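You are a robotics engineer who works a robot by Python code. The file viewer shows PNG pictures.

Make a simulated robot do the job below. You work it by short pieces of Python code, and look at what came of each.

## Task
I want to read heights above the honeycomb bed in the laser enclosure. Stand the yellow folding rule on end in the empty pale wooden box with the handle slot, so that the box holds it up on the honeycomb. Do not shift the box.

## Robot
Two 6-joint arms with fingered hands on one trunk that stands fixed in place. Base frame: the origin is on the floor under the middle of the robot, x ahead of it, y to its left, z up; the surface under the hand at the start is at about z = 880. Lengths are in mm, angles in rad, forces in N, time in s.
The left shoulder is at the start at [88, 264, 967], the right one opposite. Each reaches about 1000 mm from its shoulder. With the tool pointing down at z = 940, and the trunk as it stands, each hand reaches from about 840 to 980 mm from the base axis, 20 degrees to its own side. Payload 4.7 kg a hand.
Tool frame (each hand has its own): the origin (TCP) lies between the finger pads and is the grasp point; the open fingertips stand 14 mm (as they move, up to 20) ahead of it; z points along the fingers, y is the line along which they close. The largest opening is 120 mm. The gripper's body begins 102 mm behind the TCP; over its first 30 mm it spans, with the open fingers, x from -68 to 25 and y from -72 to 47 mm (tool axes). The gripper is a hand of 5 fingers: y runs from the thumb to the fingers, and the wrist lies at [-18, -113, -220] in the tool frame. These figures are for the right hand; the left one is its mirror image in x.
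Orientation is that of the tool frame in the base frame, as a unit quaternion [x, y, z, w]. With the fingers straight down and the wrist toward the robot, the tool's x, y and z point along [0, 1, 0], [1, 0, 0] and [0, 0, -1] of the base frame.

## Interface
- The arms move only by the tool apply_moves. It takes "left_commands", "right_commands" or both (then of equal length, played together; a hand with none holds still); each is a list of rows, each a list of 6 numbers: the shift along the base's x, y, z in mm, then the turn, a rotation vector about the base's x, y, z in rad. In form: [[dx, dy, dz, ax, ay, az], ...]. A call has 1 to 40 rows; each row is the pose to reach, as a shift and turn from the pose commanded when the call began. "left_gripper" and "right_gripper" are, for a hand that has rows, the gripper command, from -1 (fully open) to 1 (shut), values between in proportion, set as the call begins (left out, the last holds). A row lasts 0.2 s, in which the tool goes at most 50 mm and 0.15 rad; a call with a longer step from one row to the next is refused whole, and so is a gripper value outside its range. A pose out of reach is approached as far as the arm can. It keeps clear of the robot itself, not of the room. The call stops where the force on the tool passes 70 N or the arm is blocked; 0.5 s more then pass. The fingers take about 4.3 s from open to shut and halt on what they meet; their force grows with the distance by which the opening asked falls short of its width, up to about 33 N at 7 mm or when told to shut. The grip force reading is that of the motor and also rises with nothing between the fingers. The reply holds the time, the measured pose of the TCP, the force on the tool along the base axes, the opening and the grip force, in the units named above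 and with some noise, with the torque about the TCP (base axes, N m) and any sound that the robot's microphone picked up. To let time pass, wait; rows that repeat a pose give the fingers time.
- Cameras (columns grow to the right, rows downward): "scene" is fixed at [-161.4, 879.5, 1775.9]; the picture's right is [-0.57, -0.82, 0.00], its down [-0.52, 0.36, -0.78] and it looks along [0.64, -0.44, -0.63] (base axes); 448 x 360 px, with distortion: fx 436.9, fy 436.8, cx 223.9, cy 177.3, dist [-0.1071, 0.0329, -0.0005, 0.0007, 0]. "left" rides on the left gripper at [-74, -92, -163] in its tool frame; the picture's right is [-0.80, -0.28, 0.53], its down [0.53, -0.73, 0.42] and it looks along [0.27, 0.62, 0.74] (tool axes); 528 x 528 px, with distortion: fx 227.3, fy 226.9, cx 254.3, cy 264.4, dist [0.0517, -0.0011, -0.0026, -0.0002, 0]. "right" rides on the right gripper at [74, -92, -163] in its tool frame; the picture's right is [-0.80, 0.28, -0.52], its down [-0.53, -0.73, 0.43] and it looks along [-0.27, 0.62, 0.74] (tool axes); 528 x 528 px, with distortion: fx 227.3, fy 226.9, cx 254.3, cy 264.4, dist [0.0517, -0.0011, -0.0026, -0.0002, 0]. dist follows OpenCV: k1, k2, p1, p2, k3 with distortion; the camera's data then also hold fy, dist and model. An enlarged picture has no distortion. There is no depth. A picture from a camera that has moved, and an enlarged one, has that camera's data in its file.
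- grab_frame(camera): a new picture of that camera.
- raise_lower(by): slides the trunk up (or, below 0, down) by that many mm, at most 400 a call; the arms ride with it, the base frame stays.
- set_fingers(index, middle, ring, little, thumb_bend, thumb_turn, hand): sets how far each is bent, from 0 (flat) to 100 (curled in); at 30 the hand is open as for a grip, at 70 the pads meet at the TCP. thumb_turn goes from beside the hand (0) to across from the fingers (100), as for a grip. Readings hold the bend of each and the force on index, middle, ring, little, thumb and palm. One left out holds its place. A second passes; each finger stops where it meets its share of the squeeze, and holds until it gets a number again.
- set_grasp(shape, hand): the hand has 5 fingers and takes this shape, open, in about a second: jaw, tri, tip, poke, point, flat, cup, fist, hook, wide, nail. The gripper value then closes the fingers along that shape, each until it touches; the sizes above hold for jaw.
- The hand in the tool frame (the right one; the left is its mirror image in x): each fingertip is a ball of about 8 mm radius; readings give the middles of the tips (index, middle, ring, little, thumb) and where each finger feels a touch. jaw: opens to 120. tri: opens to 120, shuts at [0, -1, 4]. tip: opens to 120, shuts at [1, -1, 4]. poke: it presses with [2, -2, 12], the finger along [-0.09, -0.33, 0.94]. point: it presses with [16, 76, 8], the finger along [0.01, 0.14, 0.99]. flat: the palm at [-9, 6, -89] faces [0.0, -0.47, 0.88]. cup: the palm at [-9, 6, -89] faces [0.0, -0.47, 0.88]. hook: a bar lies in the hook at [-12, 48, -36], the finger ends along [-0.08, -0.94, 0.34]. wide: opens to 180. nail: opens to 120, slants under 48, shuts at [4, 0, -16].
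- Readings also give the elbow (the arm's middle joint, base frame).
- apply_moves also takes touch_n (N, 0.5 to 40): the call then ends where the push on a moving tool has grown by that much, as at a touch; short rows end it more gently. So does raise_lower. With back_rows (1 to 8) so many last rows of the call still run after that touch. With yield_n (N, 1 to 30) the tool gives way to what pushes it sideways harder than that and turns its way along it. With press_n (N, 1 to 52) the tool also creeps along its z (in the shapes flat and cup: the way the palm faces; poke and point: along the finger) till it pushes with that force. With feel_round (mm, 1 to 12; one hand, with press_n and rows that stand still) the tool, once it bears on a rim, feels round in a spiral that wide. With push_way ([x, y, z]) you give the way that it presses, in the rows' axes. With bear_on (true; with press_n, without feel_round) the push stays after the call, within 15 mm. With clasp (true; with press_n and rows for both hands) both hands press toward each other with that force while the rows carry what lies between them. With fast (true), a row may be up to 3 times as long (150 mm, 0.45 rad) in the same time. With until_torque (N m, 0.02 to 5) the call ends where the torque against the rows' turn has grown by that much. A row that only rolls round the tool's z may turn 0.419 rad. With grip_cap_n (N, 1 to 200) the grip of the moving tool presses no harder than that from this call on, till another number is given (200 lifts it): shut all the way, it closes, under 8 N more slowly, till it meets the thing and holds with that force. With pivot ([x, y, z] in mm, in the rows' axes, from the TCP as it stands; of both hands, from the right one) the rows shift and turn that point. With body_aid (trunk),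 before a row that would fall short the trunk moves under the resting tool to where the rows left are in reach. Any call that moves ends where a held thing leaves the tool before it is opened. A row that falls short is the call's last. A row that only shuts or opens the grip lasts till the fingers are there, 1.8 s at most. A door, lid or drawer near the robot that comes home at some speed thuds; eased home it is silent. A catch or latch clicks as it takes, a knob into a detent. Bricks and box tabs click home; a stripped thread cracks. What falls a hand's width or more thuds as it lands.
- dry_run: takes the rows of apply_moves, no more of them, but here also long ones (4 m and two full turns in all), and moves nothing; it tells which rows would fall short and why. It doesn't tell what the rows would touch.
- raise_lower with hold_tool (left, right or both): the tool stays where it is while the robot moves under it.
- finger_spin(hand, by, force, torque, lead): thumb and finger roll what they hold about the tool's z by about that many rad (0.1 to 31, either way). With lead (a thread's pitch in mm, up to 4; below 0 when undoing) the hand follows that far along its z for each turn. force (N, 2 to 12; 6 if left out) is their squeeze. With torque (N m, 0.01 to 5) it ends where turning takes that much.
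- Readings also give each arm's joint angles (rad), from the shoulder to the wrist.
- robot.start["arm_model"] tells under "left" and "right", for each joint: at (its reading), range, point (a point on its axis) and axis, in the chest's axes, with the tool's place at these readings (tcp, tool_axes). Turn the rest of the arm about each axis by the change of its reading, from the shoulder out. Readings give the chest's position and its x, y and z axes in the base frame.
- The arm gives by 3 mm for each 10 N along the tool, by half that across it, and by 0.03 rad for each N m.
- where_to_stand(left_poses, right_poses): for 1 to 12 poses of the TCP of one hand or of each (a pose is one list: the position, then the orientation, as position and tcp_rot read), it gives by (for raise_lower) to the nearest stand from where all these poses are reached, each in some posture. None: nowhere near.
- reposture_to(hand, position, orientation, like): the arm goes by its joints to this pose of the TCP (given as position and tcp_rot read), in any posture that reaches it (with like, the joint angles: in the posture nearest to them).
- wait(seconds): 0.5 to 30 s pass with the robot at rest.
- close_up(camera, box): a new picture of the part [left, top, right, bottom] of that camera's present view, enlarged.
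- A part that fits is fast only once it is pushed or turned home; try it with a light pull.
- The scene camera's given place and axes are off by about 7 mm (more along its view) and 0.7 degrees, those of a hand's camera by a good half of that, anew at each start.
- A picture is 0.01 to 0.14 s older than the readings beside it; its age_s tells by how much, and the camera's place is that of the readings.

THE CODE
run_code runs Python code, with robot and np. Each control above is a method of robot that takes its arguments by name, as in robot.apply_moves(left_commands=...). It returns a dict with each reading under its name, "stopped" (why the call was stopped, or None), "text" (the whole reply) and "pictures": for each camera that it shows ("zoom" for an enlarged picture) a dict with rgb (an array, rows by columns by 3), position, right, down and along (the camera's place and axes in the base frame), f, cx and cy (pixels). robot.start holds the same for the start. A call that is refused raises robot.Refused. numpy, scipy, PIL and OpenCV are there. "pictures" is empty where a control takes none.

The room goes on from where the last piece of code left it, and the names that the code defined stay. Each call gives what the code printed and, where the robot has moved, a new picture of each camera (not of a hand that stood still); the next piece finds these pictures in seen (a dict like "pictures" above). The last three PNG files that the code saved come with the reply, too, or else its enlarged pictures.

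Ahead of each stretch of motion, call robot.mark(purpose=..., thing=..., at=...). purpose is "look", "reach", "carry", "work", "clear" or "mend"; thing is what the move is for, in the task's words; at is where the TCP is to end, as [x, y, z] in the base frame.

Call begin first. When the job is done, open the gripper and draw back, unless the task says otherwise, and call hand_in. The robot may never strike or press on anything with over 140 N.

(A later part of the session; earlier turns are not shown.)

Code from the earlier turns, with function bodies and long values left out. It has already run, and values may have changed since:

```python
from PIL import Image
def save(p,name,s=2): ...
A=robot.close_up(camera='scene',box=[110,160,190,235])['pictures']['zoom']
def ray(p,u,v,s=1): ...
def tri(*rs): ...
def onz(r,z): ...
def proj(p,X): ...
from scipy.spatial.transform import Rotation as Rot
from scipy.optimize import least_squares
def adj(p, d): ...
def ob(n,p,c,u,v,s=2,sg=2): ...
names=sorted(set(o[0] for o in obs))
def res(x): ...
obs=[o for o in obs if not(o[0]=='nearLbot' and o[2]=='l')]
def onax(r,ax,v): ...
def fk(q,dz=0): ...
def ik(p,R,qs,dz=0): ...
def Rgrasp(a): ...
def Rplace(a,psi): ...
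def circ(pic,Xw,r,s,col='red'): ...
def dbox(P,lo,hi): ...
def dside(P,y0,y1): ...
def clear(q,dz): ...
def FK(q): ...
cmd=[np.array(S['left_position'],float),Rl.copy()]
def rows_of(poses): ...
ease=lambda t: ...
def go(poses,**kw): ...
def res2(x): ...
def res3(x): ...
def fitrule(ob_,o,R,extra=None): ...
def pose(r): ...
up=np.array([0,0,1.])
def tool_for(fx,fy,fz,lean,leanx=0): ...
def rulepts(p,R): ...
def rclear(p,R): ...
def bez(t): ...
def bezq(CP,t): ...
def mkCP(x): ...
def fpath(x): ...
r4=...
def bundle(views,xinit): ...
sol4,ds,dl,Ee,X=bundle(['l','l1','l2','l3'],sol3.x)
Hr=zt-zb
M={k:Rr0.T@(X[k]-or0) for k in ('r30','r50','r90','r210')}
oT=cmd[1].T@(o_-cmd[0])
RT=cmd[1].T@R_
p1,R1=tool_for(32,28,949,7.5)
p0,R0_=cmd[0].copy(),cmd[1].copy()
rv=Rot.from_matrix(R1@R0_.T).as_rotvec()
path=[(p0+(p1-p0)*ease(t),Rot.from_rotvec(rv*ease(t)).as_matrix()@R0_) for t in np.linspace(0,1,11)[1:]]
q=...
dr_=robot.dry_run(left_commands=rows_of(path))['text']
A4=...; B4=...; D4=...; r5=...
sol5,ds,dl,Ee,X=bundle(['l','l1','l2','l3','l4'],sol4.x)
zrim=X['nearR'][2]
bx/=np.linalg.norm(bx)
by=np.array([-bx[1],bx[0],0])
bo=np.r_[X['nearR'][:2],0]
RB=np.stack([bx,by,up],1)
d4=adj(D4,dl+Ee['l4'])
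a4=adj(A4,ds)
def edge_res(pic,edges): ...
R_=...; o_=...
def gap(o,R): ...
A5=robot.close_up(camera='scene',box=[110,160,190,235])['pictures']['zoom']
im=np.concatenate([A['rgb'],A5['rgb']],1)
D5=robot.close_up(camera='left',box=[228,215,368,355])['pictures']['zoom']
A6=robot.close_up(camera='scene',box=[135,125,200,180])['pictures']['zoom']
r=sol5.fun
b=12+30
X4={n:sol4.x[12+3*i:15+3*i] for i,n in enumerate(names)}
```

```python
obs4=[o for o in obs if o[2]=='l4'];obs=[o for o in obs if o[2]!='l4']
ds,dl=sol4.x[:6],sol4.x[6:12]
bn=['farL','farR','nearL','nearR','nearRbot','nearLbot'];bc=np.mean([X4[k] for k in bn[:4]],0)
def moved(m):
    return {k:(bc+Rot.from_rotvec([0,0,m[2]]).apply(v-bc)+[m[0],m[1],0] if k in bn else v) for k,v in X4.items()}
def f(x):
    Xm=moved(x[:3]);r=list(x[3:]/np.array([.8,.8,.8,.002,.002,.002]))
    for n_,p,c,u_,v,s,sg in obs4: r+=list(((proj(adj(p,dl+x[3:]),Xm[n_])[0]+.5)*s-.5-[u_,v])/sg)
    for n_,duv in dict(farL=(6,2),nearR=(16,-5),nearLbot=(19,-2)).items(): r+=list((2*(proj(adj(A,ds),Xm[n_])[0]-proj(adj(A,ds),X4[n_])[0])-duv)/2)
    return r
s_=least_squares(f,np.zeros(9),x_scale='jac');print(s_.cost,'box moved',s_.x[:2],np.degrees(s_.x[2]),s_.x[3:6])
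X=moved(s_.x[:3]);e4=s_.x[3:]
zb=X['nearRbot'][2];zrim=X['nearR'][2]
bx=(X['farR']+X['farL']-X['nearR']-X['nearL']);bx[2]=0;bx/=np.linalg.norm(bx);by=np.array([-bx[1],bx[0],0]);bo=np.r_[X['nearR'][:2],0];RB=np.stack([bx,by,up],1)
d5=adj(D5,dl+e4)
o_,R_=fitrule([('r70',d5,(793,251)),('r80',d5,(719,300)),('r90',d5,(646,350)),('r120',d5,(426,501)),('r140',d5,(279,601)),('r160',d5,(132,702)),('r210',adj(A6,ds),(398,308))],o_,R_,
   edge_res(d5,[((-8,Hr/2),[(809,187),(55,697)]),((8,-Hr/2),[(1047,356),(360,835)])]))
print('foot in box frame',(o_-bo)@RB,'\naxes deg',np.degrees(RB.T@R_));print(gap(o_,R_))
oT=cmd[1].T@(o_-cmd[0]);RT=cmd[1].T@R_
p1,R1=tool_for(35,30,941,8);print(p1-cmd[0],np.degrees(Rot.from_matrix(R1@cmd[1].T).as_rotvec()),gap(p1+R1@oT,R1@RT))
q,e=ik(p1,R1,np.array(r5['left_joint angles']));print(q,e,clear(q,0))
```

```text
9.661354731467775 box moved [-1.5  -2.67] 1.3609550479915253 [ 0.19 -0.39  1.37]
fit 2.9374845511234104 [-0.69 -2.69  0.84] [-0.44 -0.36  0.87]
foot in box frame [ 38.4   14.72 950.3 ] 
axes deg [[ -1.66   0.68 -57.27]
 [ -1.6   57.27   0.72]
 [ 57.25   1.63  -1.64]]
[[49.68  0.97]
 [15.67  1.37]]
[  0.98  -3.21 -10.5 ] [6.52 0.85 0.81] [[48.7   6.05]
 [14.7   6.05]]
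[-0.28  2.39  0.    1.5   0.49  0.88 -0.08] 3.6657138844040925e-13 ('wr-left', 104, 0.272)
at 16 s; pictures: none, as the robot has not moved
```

```python
def line(p1,R1,n_,fn=ease):
    p0,R0_=cmd[0].copy(),cmd[1].copy();rv=Rot.from_matrix(R1@R0_.T).as_rotvec()
    return [(p0+(p1-p0)*fn(t),Rot.from_rotvec(rv*fn(t)).as_matrix()@R0_) for t in np.linspace(0,1,n_+1)[1:]]
robot.mark(purpose='mend',thing='yellow folding rule',at=p1.round().tolist())
r6=go(line(p1,R1,5))
D6=robot.close_up(camera='left',box=[228,215,368,355])['pictures']['zoom'];save(D6,'D6.png')
B6=robot.close_up(camera='left',box=[268,130,528,390])['pictures']['zoom'];save(B6,'B6.png')
A7=robot.close_up(camera='scene',box=[135,125,200,180])['pictures']['zoom'];save(A7,'A7.png')
for n_ in bn+['screw']: print(n_,(proj(adj(B6,dl+e4),X[n_])[0]+.5)*2-.5)
```

```text
max step 3.264811237878472 0.03425314804836636
t: 17.8
left_position: [664.6, 500.2, 1103.1]
left_tcp_rot: [0.767, -0.186, 0.609, -0.072]
left_force: [0.1, 0.6, -1.2]
left_wrist_torque: [0.0, 0.03, -0.01]
left_finger_gap: 7.3
left_gripper_force: 32.9
left_shape: jaw
left_bend: [66.0, 68.0, 71.0, 71.0, 66.0, 100.0]
left_finger forces: [20.3, 8.0, 0.9, 0.1, 27.6, 0.1]
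left_fingertips: [[-1.9, 14.2, 4.2], [14.2, 10.9, 4.0], [33.5, 7.7, -1.1], [50.2, 7.8, -16.7], [-0.1, -14.8, 2.9]]
left_touch: [[-1.6, 9.7, 3.6], [11.3, 6.0, 4.1], [31.2, -0.5, -1.7], -, [1.6, -8.5, 3.2]]
left_joint angles: [-0.276, 2.409, 0.0, 1.503, 0.499, 0.885, -0.077]
left_elbow: [153.8, 555.2, 1260.9]
left joints allow a turn about the tool's z of: [0.698, -2.443]
trunk travel left (down, up): [-435.0, 505.0]
chest position: [2.6, 1.4, 957.4]
chest axes: [[1.0, 0.0, -0.0041], [0.0, 1.0, -0.0025], [0.0041, 0.0025, 1.0]]
farL [566.53 974.23]
farR [286.84 740.52]
nearL [665.56 687.77]
nearR [194.63 415.72]
nearRbot [529.35 131.3 ]
nearLbot [1096.13  251.01]
screw [ 53.71 549.98]
at 18 s; pictures: scene, left, D6.png, B6.png, A7.png
```

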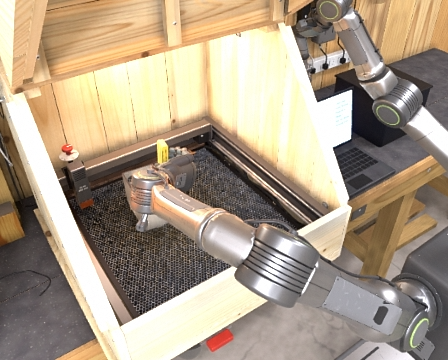

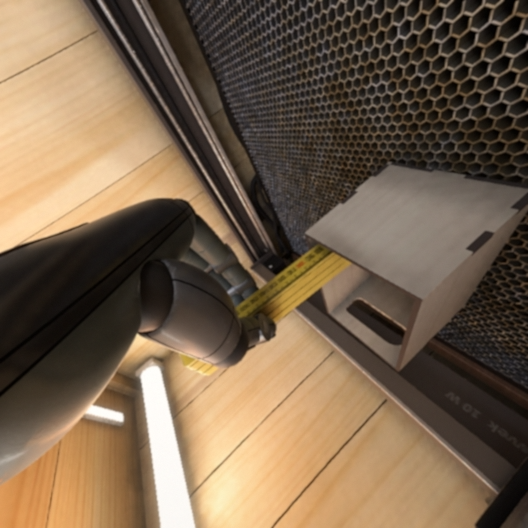

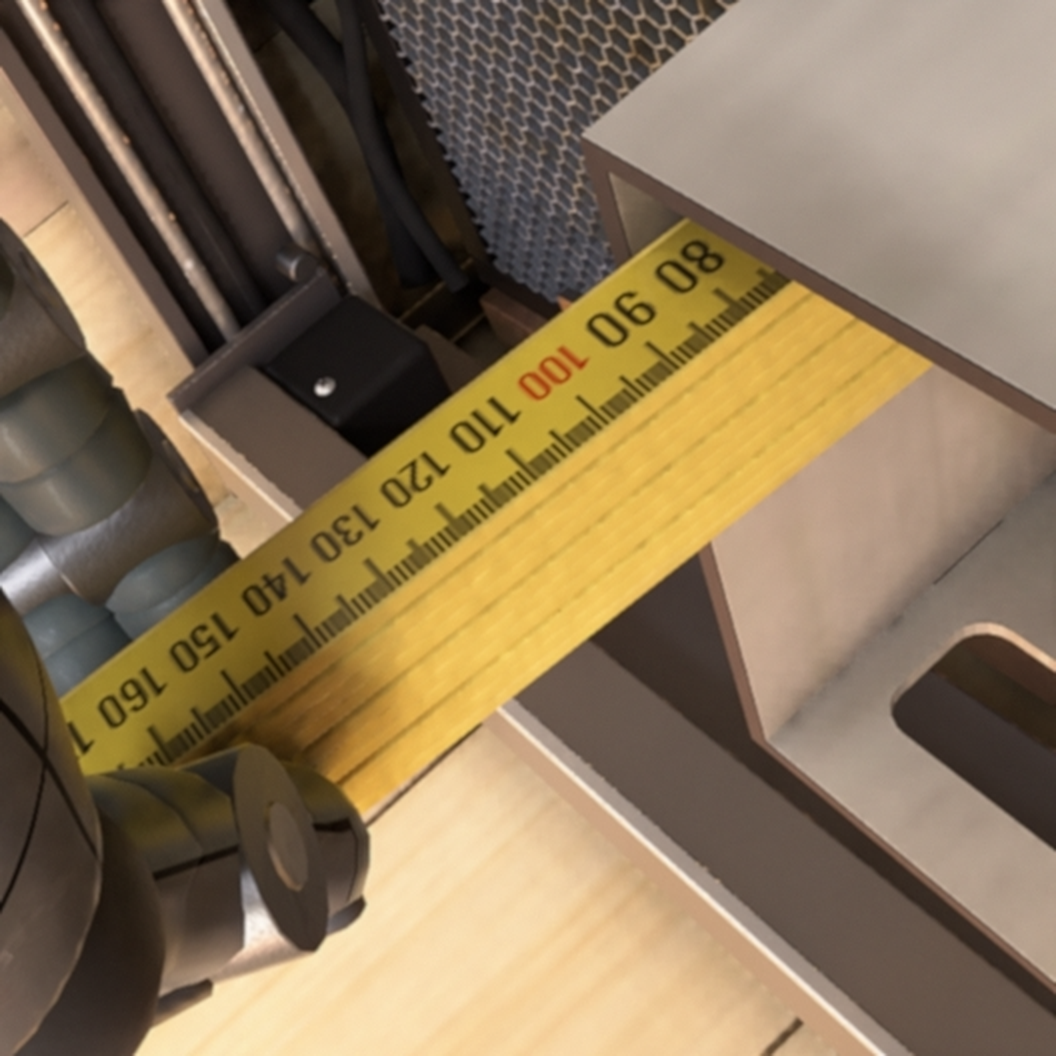

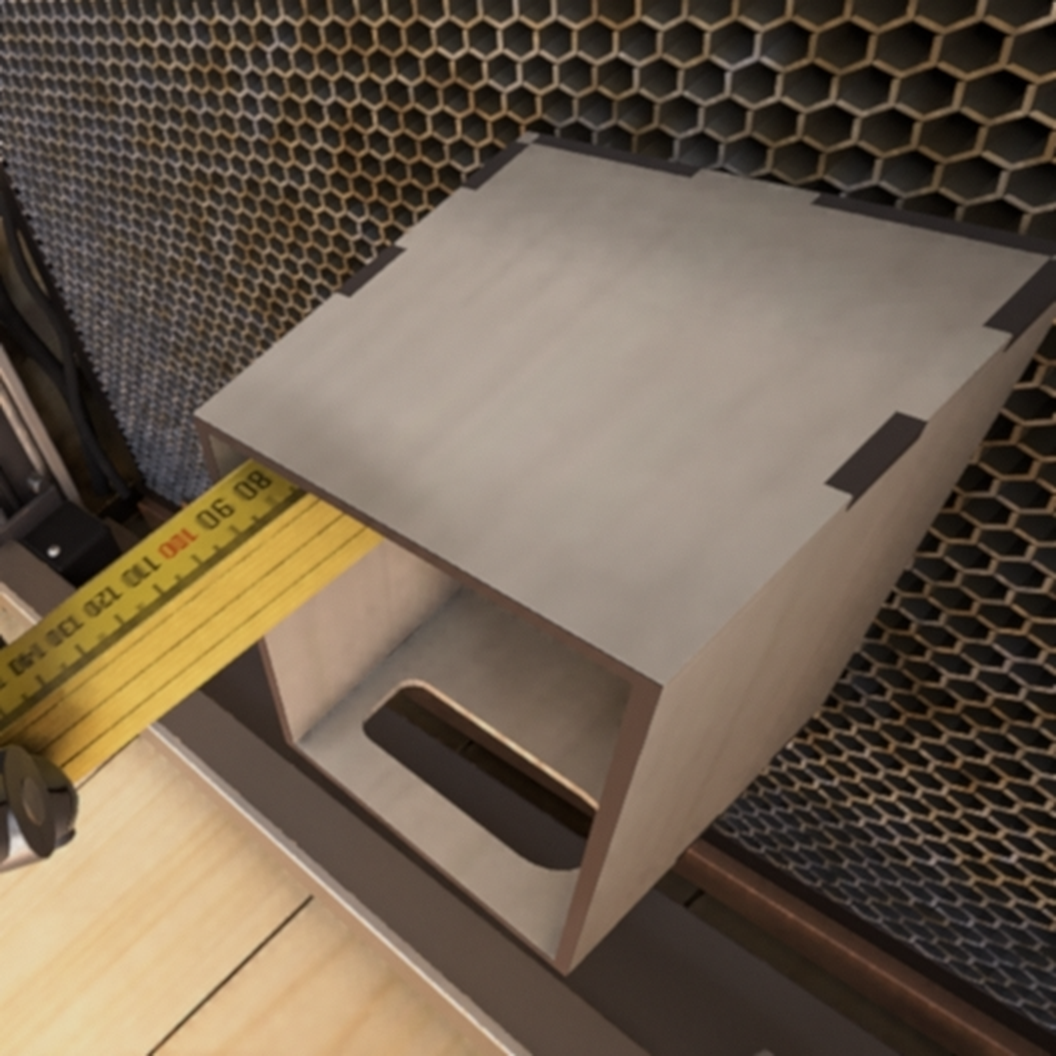

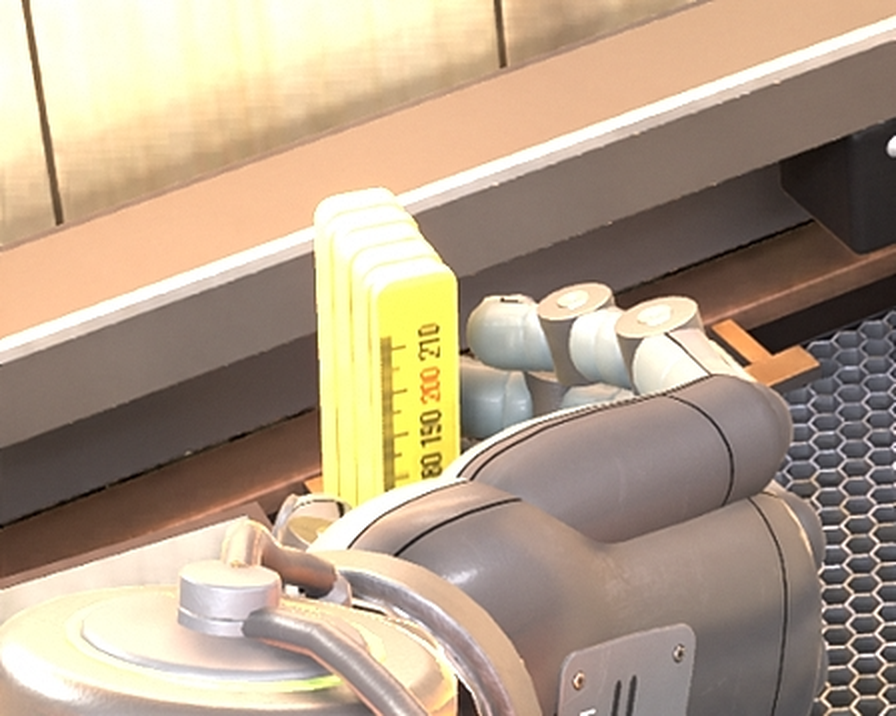

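```python
def camfit(ob_):
    def f(x):
        r=list(x/np.array([.8,.8,.8,.002,.002,.002]))
        for n_,p,uv in ob_: r+=list(((proj(adj(p,dl+x),X[n_])[0]+.5)*2-.5-uv)/2)
        return r
    s=least_squares(f,np.zeros(6),x_scale='jac');print('cam',s.cost,s.x[:3],np.degrees(s.x[3:]));return s.x
e6=camfit([('nearR',B6,(191,413)),('nearL',B6,(663,687)),('farL',B6,(567,977)),('farR',B6,(286,744)),('nearRbot',B6,(527,129)),('screw',B6,(53,550))])
d6=adj(D6,dl+e6)
o_,R_=fitrule([('r80',d6,(690,268)),('r90',d6,(621,320)),('r120',d6,(415,479)),('r140',d6,(274,589)),('r160',d6,(131,699)),('r210',adj(A7,ds),(429,342))],cmd[0]+cmd[1]@oT,cmd[1]@RT,
   edge_res(d6,[((-8,Hr/2),[(684,219),(59,699)]),((8,-Hr/2),[(932,367),(368,822)])]))
print('foot in box frame',(o_-bo)@RB,'\naxes deg',np.degrees(RB.T@R_));print(gap(o_,R_))
```

```text
cam 6.0013181636099935 [0.75 0.   1.62] [ 0.09 -0.05  0.01]
fit 1.7379268310475011 [-4.39 -8.67 -2.57] [-3.19  1.32  0.25]
foot in box frame [ 31.64  20.88 938.43] 
axes deg [[  0.97  -0.15 -57.29]
 [ -4.67  57.1   -0.22]
 [ 57.1    4.67   0.96]]
[[46.94  2.07]
 [12.93  1.99]]
at 18 s; pictures: none, as the robot has not moved
```

```python
oT=cmd[1].T@(o_-cmd[0]);RT=cmd[1].T@R_
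p1,R1=tool_for(31.5,30.5,938.7,8.5,0.0);print(p1-cmd[0],gap(p1+R1@oT,R1@RT))
path=line(p1,R1,4)+[(p1-[0,0,1.2*i],R1) for i in range(1,11)]
robot.mark(purpose='carry',thing='yellow folding rule',at=(p1-[0,0,4]).round().tolist())
r7=go(path,touch_n=3)
D7=robot.close_up(camera='left',box=[228,215,368,355])['pictures']['zoom'];save(D7,'D7.png')
B7=robot.close_up(camera='left',box=[248,130,508,390])['pictures']['zoom'];save(B7,'B7.png')
A8=robot.close_up(camera='scene',box=[135,125,200,180])['pictures']['zoom'];save(A8,'A8.png')
for n_ in bn+['screw']: print(n_,(proj(adj(B7,dl+e6),X[n_])[0]+.5)*2-.5)
```

```text
[-3.08 -0.98 -1.12] [[45.2  5.4]
 [11.2  5.4]]
max step 1.2000000000000455 0.023679237924466235
t: 20.4
left_position: [660.9, 500.1, 1097.9]
left_tcp_rot: [0.757, -0.204, 0.613, -0.098]
left_force: [-0.5, -0.8, -1.1]
left_wrist_torque: [-0.03, -0.01, -0.04]
left_finger_gap: 7.9
left_gripper_force: 32.5
left_shape: jaw
left_bend: [66.0, 67.0, 70.0, 71.0, 65.0, 100.0]
left_finger forces: [19.1, 8.2, 2.2, 0.0, 29.3, 0.0]
left_fingertips: [[-3.9, 14.4, 5.6], [13.0, 12.2, 4.0], [33.3, 9.8, -0.2], [49.8, 6.7, -14.4], [1.1, -15.4, 2.6]]
left_touch: [[-4.6, 10.3, 5.8], [11.6, 5.7, 4.6], [32.0, 3.1, 0.1], -, [1.9, -8.9, 2.7]]
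left_joint angles: [-0.241, 2.393, 0.0, 1.545, 0.431, 0.826, -0.089]
left_elbow: [146.1, 561.2, 1260.3]
left joints allow a turn about the tool's z of: [0.873, -2.618]
trunk travel left (down, up): [-436.0, 504.0]
chest position: [2.5, 1.4, 957.3]
chest axes: [[1.0, 0.0, -0.004], [0.0, 1.0, -0.0025], [0.004, 0.0025, 1.0]]
stopped in row 10 (left hand): the force on the tool changed by as much as was asked; the commanded pose now lies on the row's line, as far along as the tool got
farL [617.15 964.48]
farR [328.18 747.99]
nearL [697.55 683.37]
nearR [219.56 435.25]
nearRbot [526.92 140.28]
nearLbot [1071.61  235.71]
screw [ 84.78 568.59]
at 20 s; pictures: scene, left, D7.png, B7.png, A8.png
```

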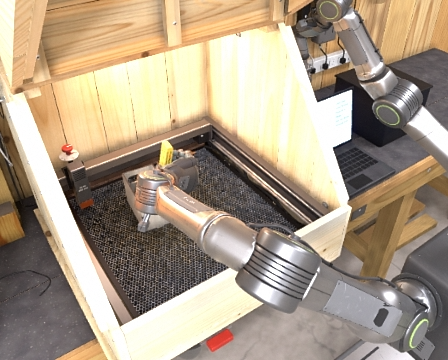

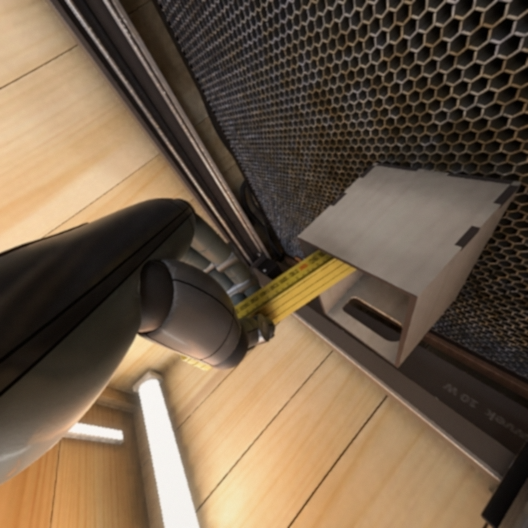

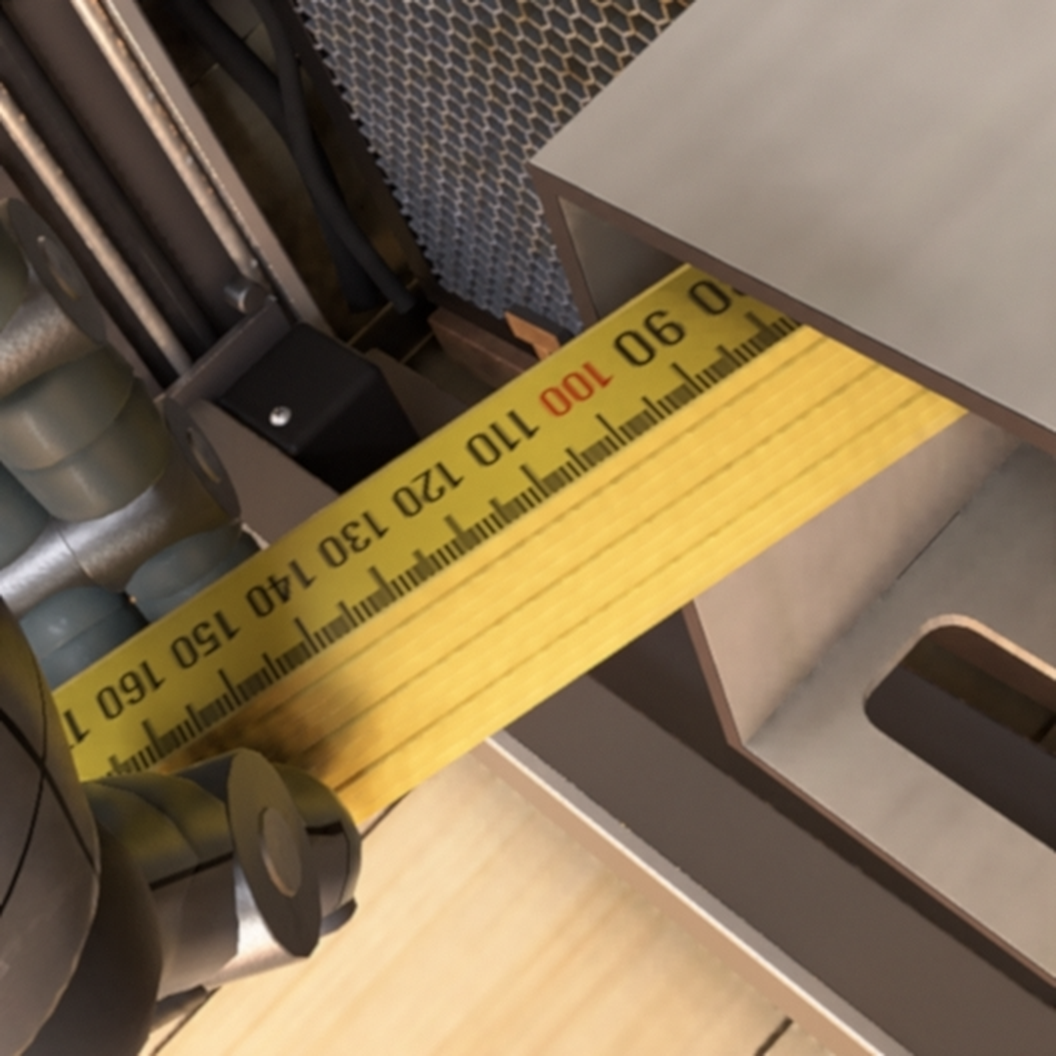

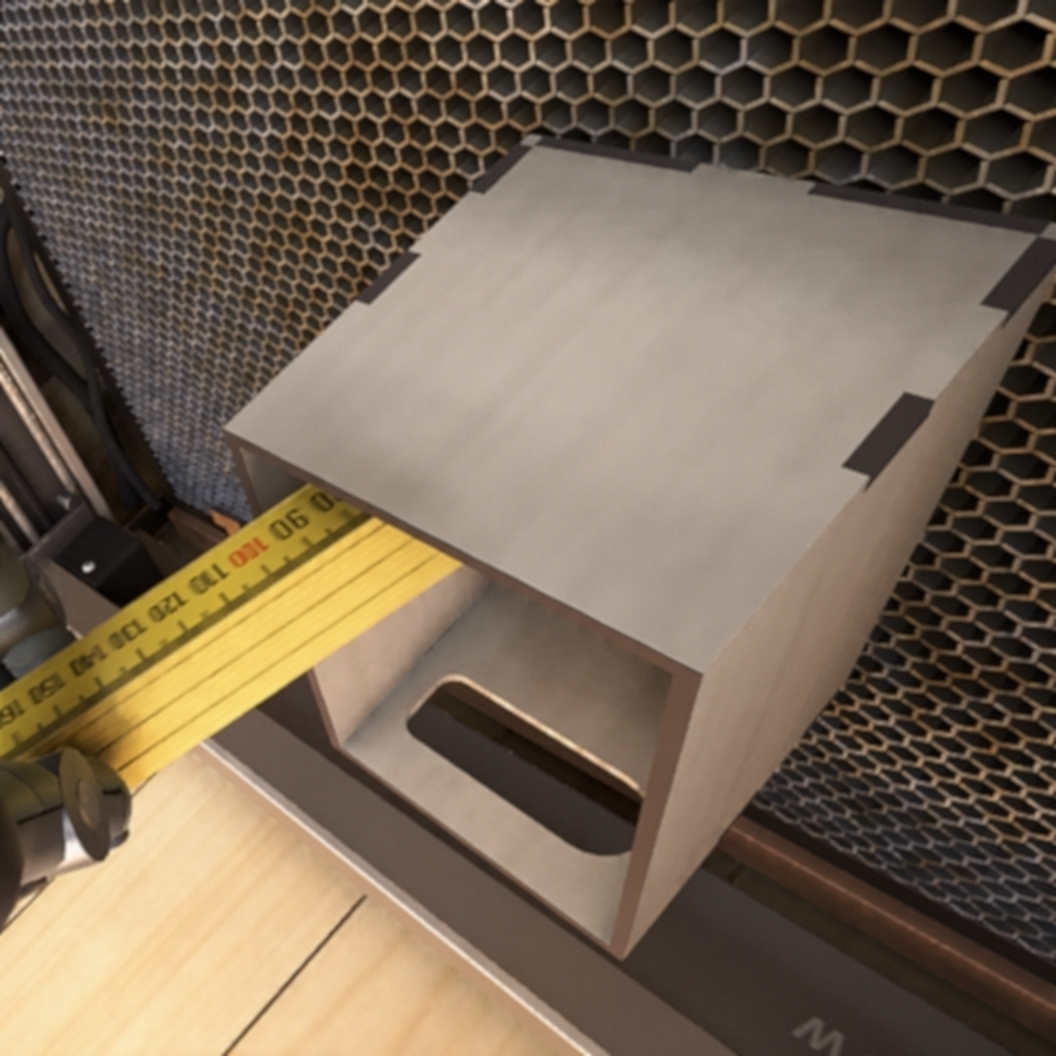

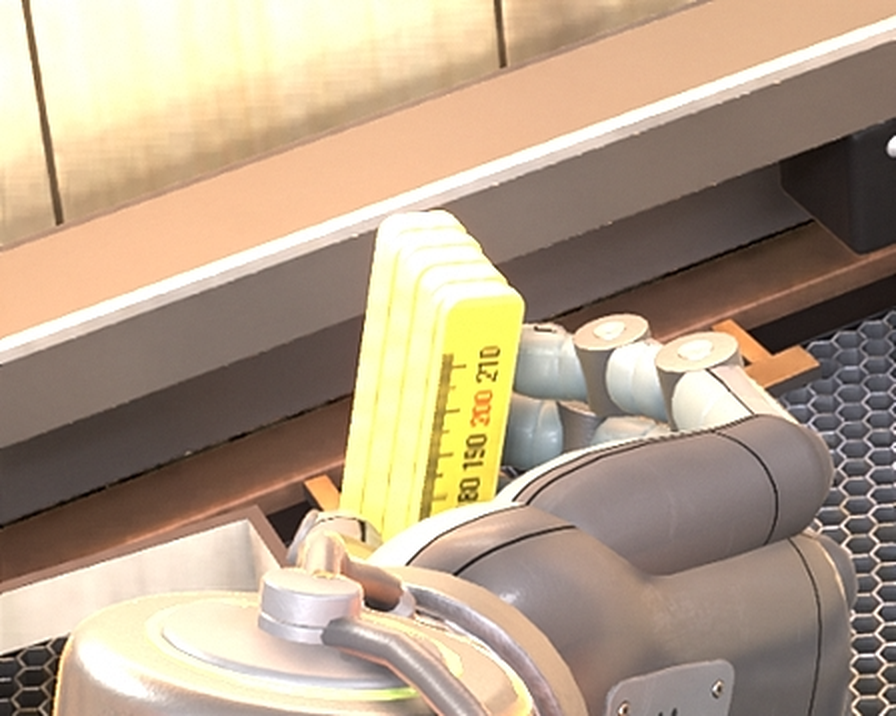

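```python
e7=camfit([('nearR',B7,(222,429)),('nearL',B7,(702,673)),('farL',B7,(622,961)),('farR',B7,(332,747)),('nearRbot',B7,(530,132)),('screw',B7,(89,567))])
d7=adj(D7,dl+e7)
o_,R_=fitrule([('r100',d7,(575,391)),('r90',d7,(650,340)),('r120',d7,(426,492)),('r140',d7,(280,592)),('r160',d7,(133,692)),('r210',adj(A8,ds),(488,364))],cmd[0]+cmd[1]@oT,cmd[1]@RT,
   edge_res(d7,[((-8,Hr/2),[(687,263),(50,691)]),((8,-Hr/2),[(968,413),(358,826)])]))
print('foot in box frame',(o_-bo)@RB,'\naxes deg',np.degrees(RB.T@R_));print(gap(o_,R_),zb)
A9=robot.close_up(camera='scene',box=[110,160,190,235])['pictures']['zoom']
im=np.concatenate([A['rgb'],A9['rgb']],1);Image.fromarray(im).resize((im.shape[1]*2,im.shape[0]*2),Image.LANCZOS).save('cmp.png')
```

```text
cam 7.202474711278409 [0.21 1.09 1.37] [ 0.07 -0.14  0.07]
fit 2.0289763983513143 [ 1.57 10.32  3.4 ] [ 4.77 -0.69  0.3 ]
foot in box frame [ 32.13  42.68 937.45] 
axes deg [[  0.17  -0.34 -57.29]
 [-13.1   55.78  -0.37]
 [ 55.78  13.1    0.09]]
[[46.16  9.43]
 [12.16  9.22]] 930.0889796622333
at 20 s; pictures: cmp.png
```

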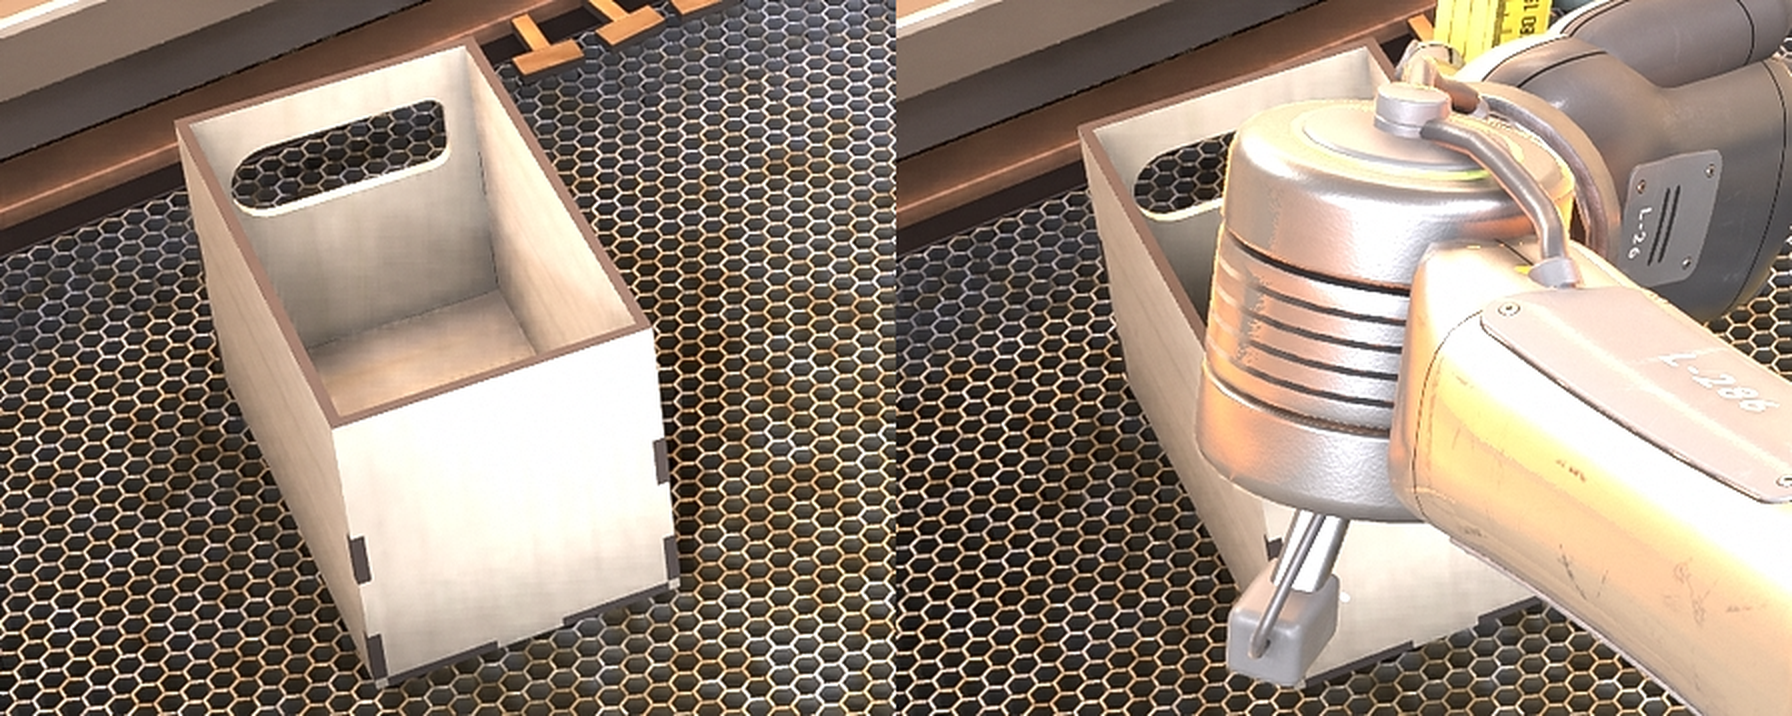

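```python
oT=cmd[1].T@(o_-cmd[0]);RT=cmd[1].T@R_
pathA=[tool_for(32,42.7+(27.5-42.7)*t,z,13.2+(7.7-13.2)*t,0.0) for t,z in ((.2,938.3),(.6,938.2),(.92,937),(1,935.2))]
for p,R in pathA: print(p-cmd[0],gap(p+R@oT,R@RT).ravel())
pe,Re=pathA[-1]
def retreat(pe,Re):
    out=[]
    for t in np.linspace(0,1,11)[1:]:
        s=ease(t);out.append((pe-bx*135*s+up*(40*s+90*s*s)-by*6*s,Re))
    return out
q=np.array(r7['left_joint angles'])
for p,R in retreat(pe,Re):
    q,e=ik(p,R,q);print(p.round(),q,round(e,1),clear(q,0))
print(robot.dry_run(left_commands=rows_of(pathA+retreat(pe,Re)))['text'])
```

```text
[-0.57  0.24  1.48] [45.7   8.43 11.7   8.43]
[-0.56  0.36  2.48] [45.7   6.06 11.7   6.06]
[-0.54  0.49  1.98] [45.7   3.97 11.7   3.97]
[-0.54  0.53  0.33] [45.7   3.25 11.7   3.25]
[ 657.  501. 1099.] [-0.26  2.35  0.    1.52  0.48  0.88 -0.09] 0.0 ('wr-left', 97, 0.249)
[ 646.  502. 1103.] [-0.2   2.31  0.    1.55  0.39  0.86 -0.02] 0.0 ('wr-left', 96, 0.219)
[ 631.  503. 1111.] [-0.09  2.23  0.    1.58  0.23  0.84  0.11] 0.0 ('wr-left', 95, 0.173)
[ 613.  504. 1123.] [ 0.08  2.13  0.    1.61 -0.01  0.84  0.33] 0.0 ('wr-left', 97, 0.115)
[ 593.  505. 1141.] [ 0.39  1.92  0.    1.63 -0.45  0.94  0.72] 1.4 ('wr-left', 103, 0.0)
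[ 573.  507. 1162.] [ 0.47  1.92  0.    1.6  -0.48  1.02  0.79] 9.1 ('cam-left', 111, 0.0)
[ 555.  508. 1185.] [ 0.55  1.92  0.    1.57 -0.51  1.1   0.85] 13.0 ('cam-left', 111, 0.0)
[ 540.  509. 1206.] [ 0.62  1.92  0.    1.55 -0.54  1.16  0.9 ] 13.5 ('cam-left', 115, 0.0)
[ 529.  510. 1222.] [ 0.67  1.92  0.    1.53 -0.56  1.2   0.94] 12.3 ('cam-left', 121, 0.0)
[ 526.  510. 1228.] [ 0.69  1.92  0.    1.53 -0.56  1.21  0.96] 11.5 ('cam-left', 124, 0.0)
max step 29.415468389648314 0.038397243543875234
left hand would fall short: row 10, 11, 12, 13, 14 (row 10: the arm can't take that pose from this posture; short by 18.0 mm and 0.0 rad; the last pose is in reach with the trunk moved by -50.0 mm; with body_aid the robot looks for a place from which the rows are in reach)
left fingertips at the last pose, as now bent (base frame): [[527.0, 496.0, 1219.0], [530.0, 493.0, 1236.0], [529.0, 489.0, 1256.0], [518.0, 487.0, 1276.0], [532.0, 522.0, 1234.0]]
at 20 s; pictures: scene
```

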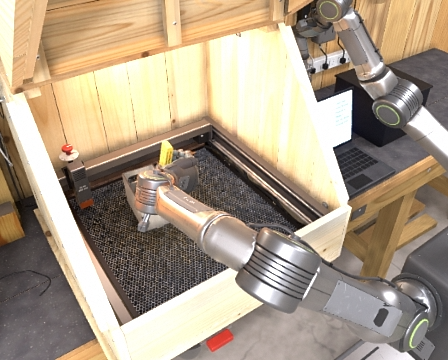

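```python
def retreat(pe,Re):
    out=[]
    for t in np.linspace(0,1,13)[1:]:
        s=ease(t);out.append((pe-bx*(165*s-45*s*s)+up*(70*s+75*s*s)-by*80*(max(0,s-.3)/.7)**1.5,Re))
    return out
q=np.array(r7['left_joint angles'])
for p,R in retreat(pe,Re):
    q,e=ik(p,R,q);print(p.round(),q,round(e,1),clear(q,0))
dr_=robot.dry_run(left_commands=rows_of(pathA+retreat(pe,Re)))['text'];print(dr_)
if 'every row is in reach' in dr_:
    robot.mark(purpose='mend',thing='yellow folding rule',at=pe.round().tolist())
    r8=go(pathA)
    if r8['stopped'] is None:
        robot.mark(purpose='clear',thing='yellow folding rule',at=retreat(pe,Re)[-1][0].round().tolist())
        r9=go([(pe,Re)],left_gripper=-0.15)
        D8=robot.close_up(camera='left',box=[228,215,368,355])['pictures']['zoom'];save(D8,'D8.png')
        B8=robot.close_up(camera='left',box=[248,130,508,390])['pictures']['zoom'];save(B8,'B8.png')
        A10=robot.close_up(camera='scene',box=[135,125,200,180])['pictures']['zoom'];save(A10,'A10.png')
```

```text
[ 657.  501. 1100.] [-0.26  2.35  0.    1.52  0.49  0.88 -0.09] 0.0 ('wr-left', 97, 0.251)
[ 648.  502. 1104.] [-0.21  2.32  0.    1.54  0.41  0.87 -0.03] 0.0 ('wr-left', 96, 0.226)
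[ 636.  503. 1111.] [-0.12  2.26  0.    1.56  0.29  0.85  0.07] 0.0 ('wr-left', 94, 0.19)
[ 621.  505. 1121.] [-0.    2.19  0.    1.58  0.11  0.85  0.22] 0.0 ('wr-left', 94, 0.146)
[ 605.  504. 1135.] [ 0.16  2.09  0.    1.61 -0.12  0.86  0.43] 0.0 ('wr-left', 100, 0.094)
[ 588.  497. 1152.] [ 0.43  1.92  0.    1.65 -0.48  0.95  0.77] 0.7 ('cam-front', 110, 0.0)
[ 573.  485. 1171.] [ 0.5   1.92  0.    1.66 -0.52  0.98  0.86] 4.2 ('cam-front', 117, 0.0)
[ 559.  472. 1191.] [ 0.58  1.92  0.    1.68 -0.56  1.01  0.95] 4.0 ('cam-front', 127, 0.0)
[ 548.  458. 1211.] [ 0.65  1.92  0.    1.71 -0.6   1.02  1.03] 0.8 ('cam-front', 137, 0.0)
[ 539.  446. 1227.] [ 0.55  2.06  0.    1.7  -0.4   0.95  0.9 ] 0.0 ('th-roof', 147, 0.085)
[ 534.  438. 1239.] [ 0.51  2.13  0.    1.7  -0.32  0.93  0.86] 0.0 ('th-roof', 137, 0.12)
[ 532.  435. 1243.] [ 0.51  2.15  0.    1.7  -0.29  0.93  0.85] 0.0 ('th-roof', 133, 0.131)
max step 27.774618401470924 0.038397243543875234
every row is in reach
left fingertips at the last pose, as now bent (base frame): [[533.0, 421.0, 1234.0], [537.0, 418.0, 1251.0], [536.0, 414.0, 1271.0], [525.0, 412.0, 1291.0], [538.0, 447.0, 1249.0]]
max step 1.6489471306226677 0.038397243543875234
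t: 21.4
left_position: [660.5, 500.3, 1099.8]
left_tcp_rot: [0.761, -0.18, 0.62, -0.062]
left_force: [-1.0, 0.6, 1.6]
left_wrist_torque: [-0.02, 0.0, 0.01]
left_finger_gap: 8.1
left_gripper_force: 32.5
left_shape: jaw
left_bend: [66.0, 68.0, 70.0, 71.0, 65.0, 100.0]
left_finger forces: [20.2, 8.2, 2.7, 0.0, 31.2, 0.1]
left_fingertips: [[-4.2, 14.7, 4.3], [14.0, 11.7, 5.0], [33.3, 9.8, -0.2], [50.2, 7.5, -14.9], [1.1, -15.4, 2.6]]
left_touch: [[-5.6, 9.0, 4.1], [13.8, 6.2, 4.2], [31.8, 2.9, -0.6], -, [2.1, -8.5, 2.6]]
left_joint angles: [-0.265, 2.379, 0.0, 1.525, 0.511, 0.873, -0.105]
left_elbow: [151.0, 564.0, 1249.8]
left joints allow a turn about the tool's z of: [1.047, -2.443]
trunk travel left (down, up): [-436.0, 504.0]
chest position: [2.4, 1.4, 957.4]
chest axes: [[1.0, 0.0, -0.0038], [0.0, 1.0, -0.0025], [0.0038, 0.0025, 1.0]]
max step 0.0 0.0
t: 23.3
left_position: [661.1, 499.7, 1098.4]
left_tcp_rot: [0.762, -0.18, 0.619, -0.06]
left_force: [0.3, 0.2, 0.4]
left_mean force: [-0.32, -0.5, 0.8]
left_wrist_torque: [0.03, 0.02, -0.02]
left_finger_gap: 67.4
left_gripper_force: 0.0
left_shape: jaw
left_bend: [47.0, 47.0, 47.0, 47.0, 48.0, 100.0]
left_finger forces: [0.0, 0.1, 0.0, 0.2, 0.0, 0.0]
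left_fingertips: [[-7.0, 42.6, 5.3], [12.4, 42.1, 4.6], [33.1, 42.4, -0.6], [50.3, 46.2, -14.0], [0.9, -43.4, 3.0]]
left_joint angles: [-0.265, 2.377, 0.0, 1.527, 0.513, 0.873, -0.106]
left_elbow: [150.6, 568.2, 1254.2]
left joints allow a turn about the tool's z of: [1.047, -2.443]
trunk travel left (down, up): [-436.0, 504.0]
chest position: [2.5, 1.4, 957.4]
chest axes: [[1.0, 0.0, -0.004], [0.0, 1.0, -0.0025], [0.004, 0.0025, 1.0]]
at 23 s; pictures: scene, left, D8.png, B8.png, A10.png
```

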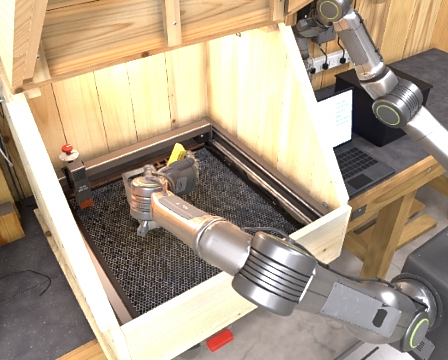

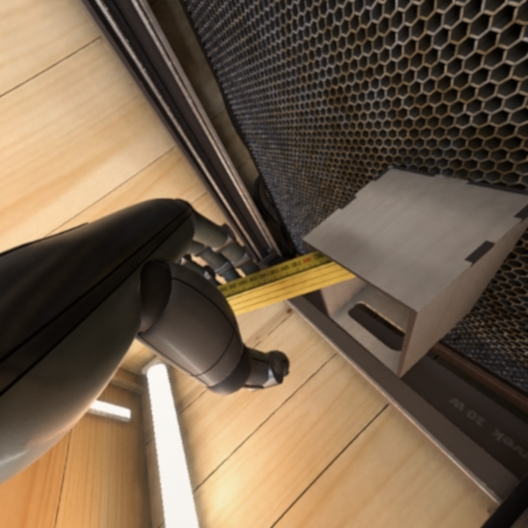

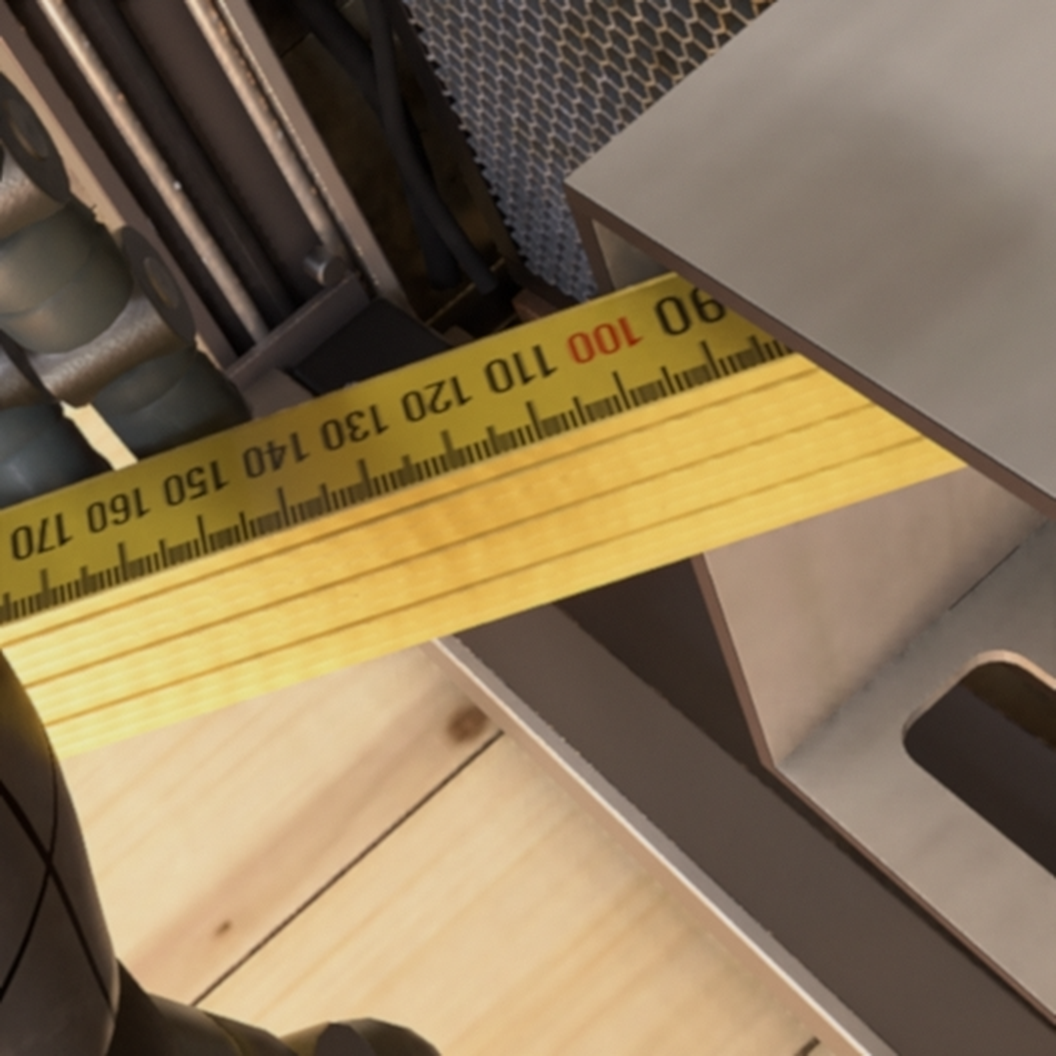

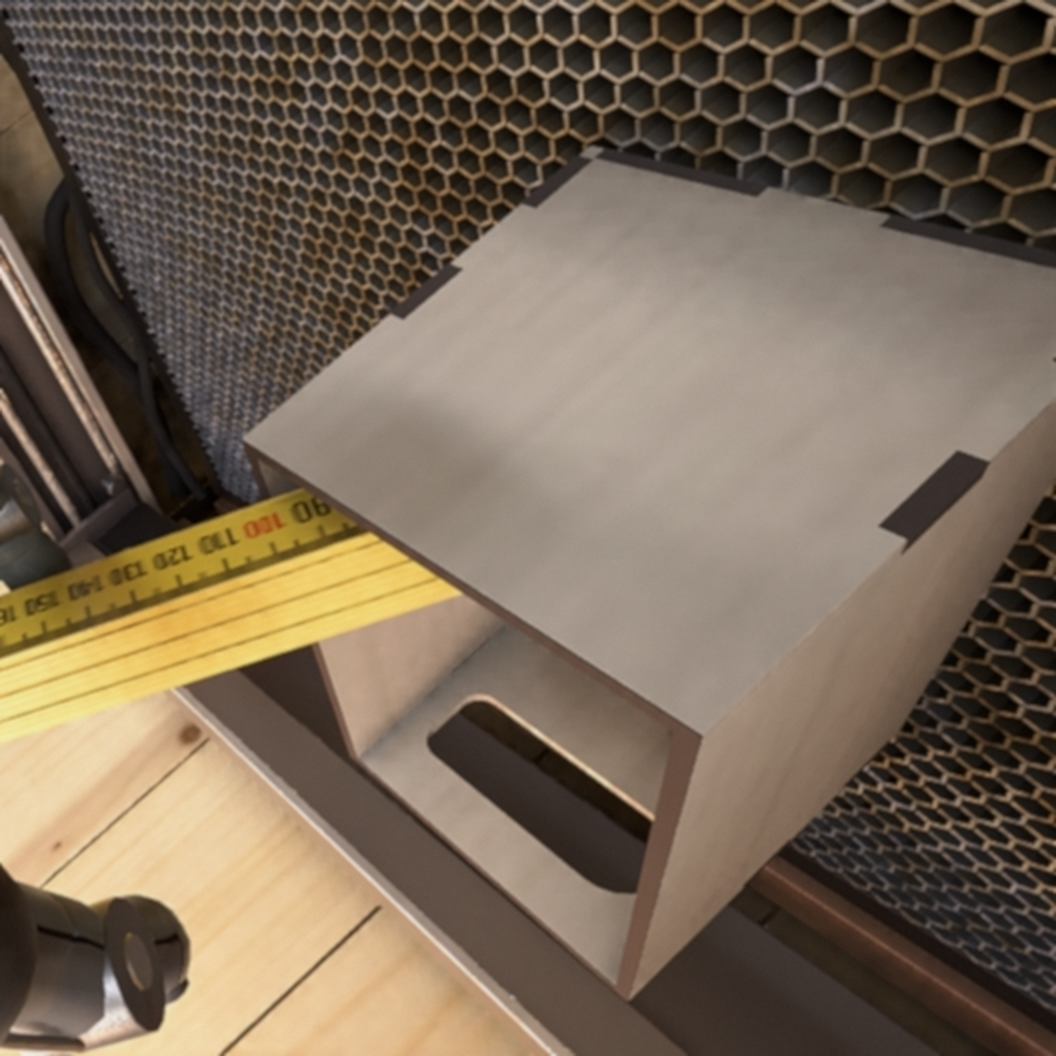

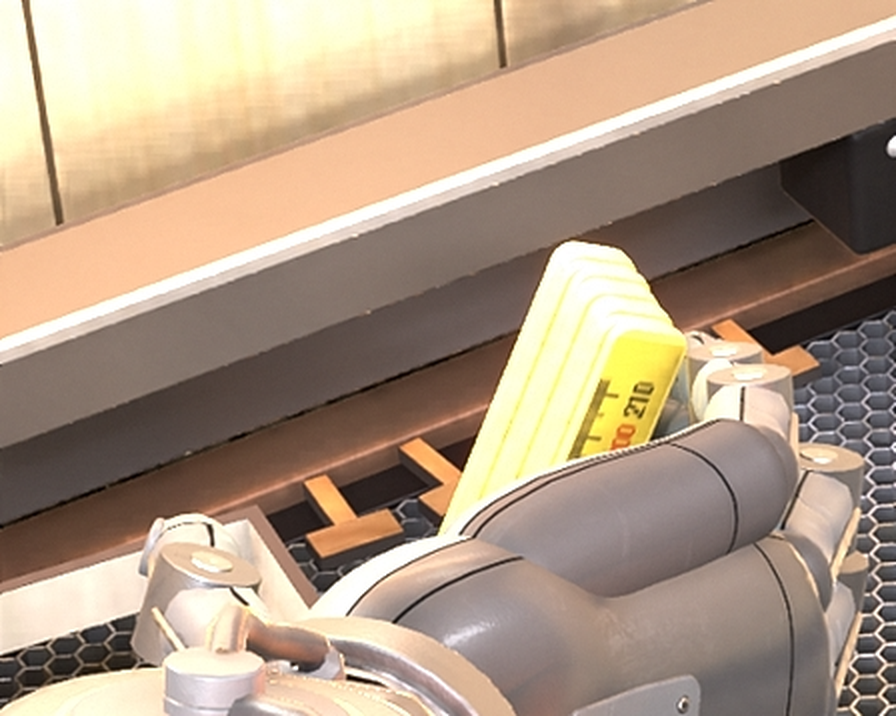

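```python
e8=camfit([('nearR',B8,(243,440)),('nearL',B8,(703,737)),('farL',B8,(628,1001)),('farR',B8,(352,759)),('nearRbot',B8,(594,143))])
d8=adj(D8,dl+e8)
pg_,Rg_=tool_for(32,60,937,26)
M['r170']=M['r90']+(M['r210']-M['r90'])*80/120
o_,R_=fitrule([('r100',d8,(604,341)),('r90',d8,(692,311)),('r120',d8,(436,400)),('r140',d8,(274,457)),('r160',d8,(117,510)),('r170',d8,(41,537)),('r210',adj(A10,ds),(639,401))],pg_+Rg_@oT,Rg_@RT,
   edge_res(d8,[((-8,Hr/2),[(675,271),(0,511)]),((8,-Hr/2),[(967,467),(60,760)])]))
print('foot in box frame',(o_-bo)@RB,'\naxes deg',np.degrees(np.arcsin(RB.T@R_)));print(gap(o_,R_),zb)
pt,Rt=pose(r9)
print('tips in rule frame',(np.array(r9['left_fingertips'])@Rt.T+pt-o_)@R_)
A11=robot.close_up(camera='scene',box=[135,125,200,180])['pictures']['zoom'];save(A11,'A11.png')
D9=robot.close_up(camera='left',box=[168,205,308,345])['pictures']['zoom'];save(D9,'D9.png')
```

```text
cam 4.768515476944636 [0.6  0.46 0.53] [ 0.02 -0.07  0.  ]
fit 0.6415371297238077 [ 2.84 -2.59  1.8 ] [-0.27 -0.35 -3.54]
foot in box frame [ 35.11  57.75 938.8 ] 
axes deg [[ -1.89   3.02 -86.44]
 [-25.71  64.01   3.54]
 [ 64.21  25.79  -0.39]]
[[44.89  0.44]
 [10.94  2.43]] 930.0889796622333
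tips in rule frame [[163.4  -19.62   4.45]
 [182.22 -16.79   0.58]
 [203.41 -14.3    0.81]
 [223.55 -15.17   9.96]
 [160.38  66.68   1.74]]
at 23 s; pictures: A11.png, D9.png
```

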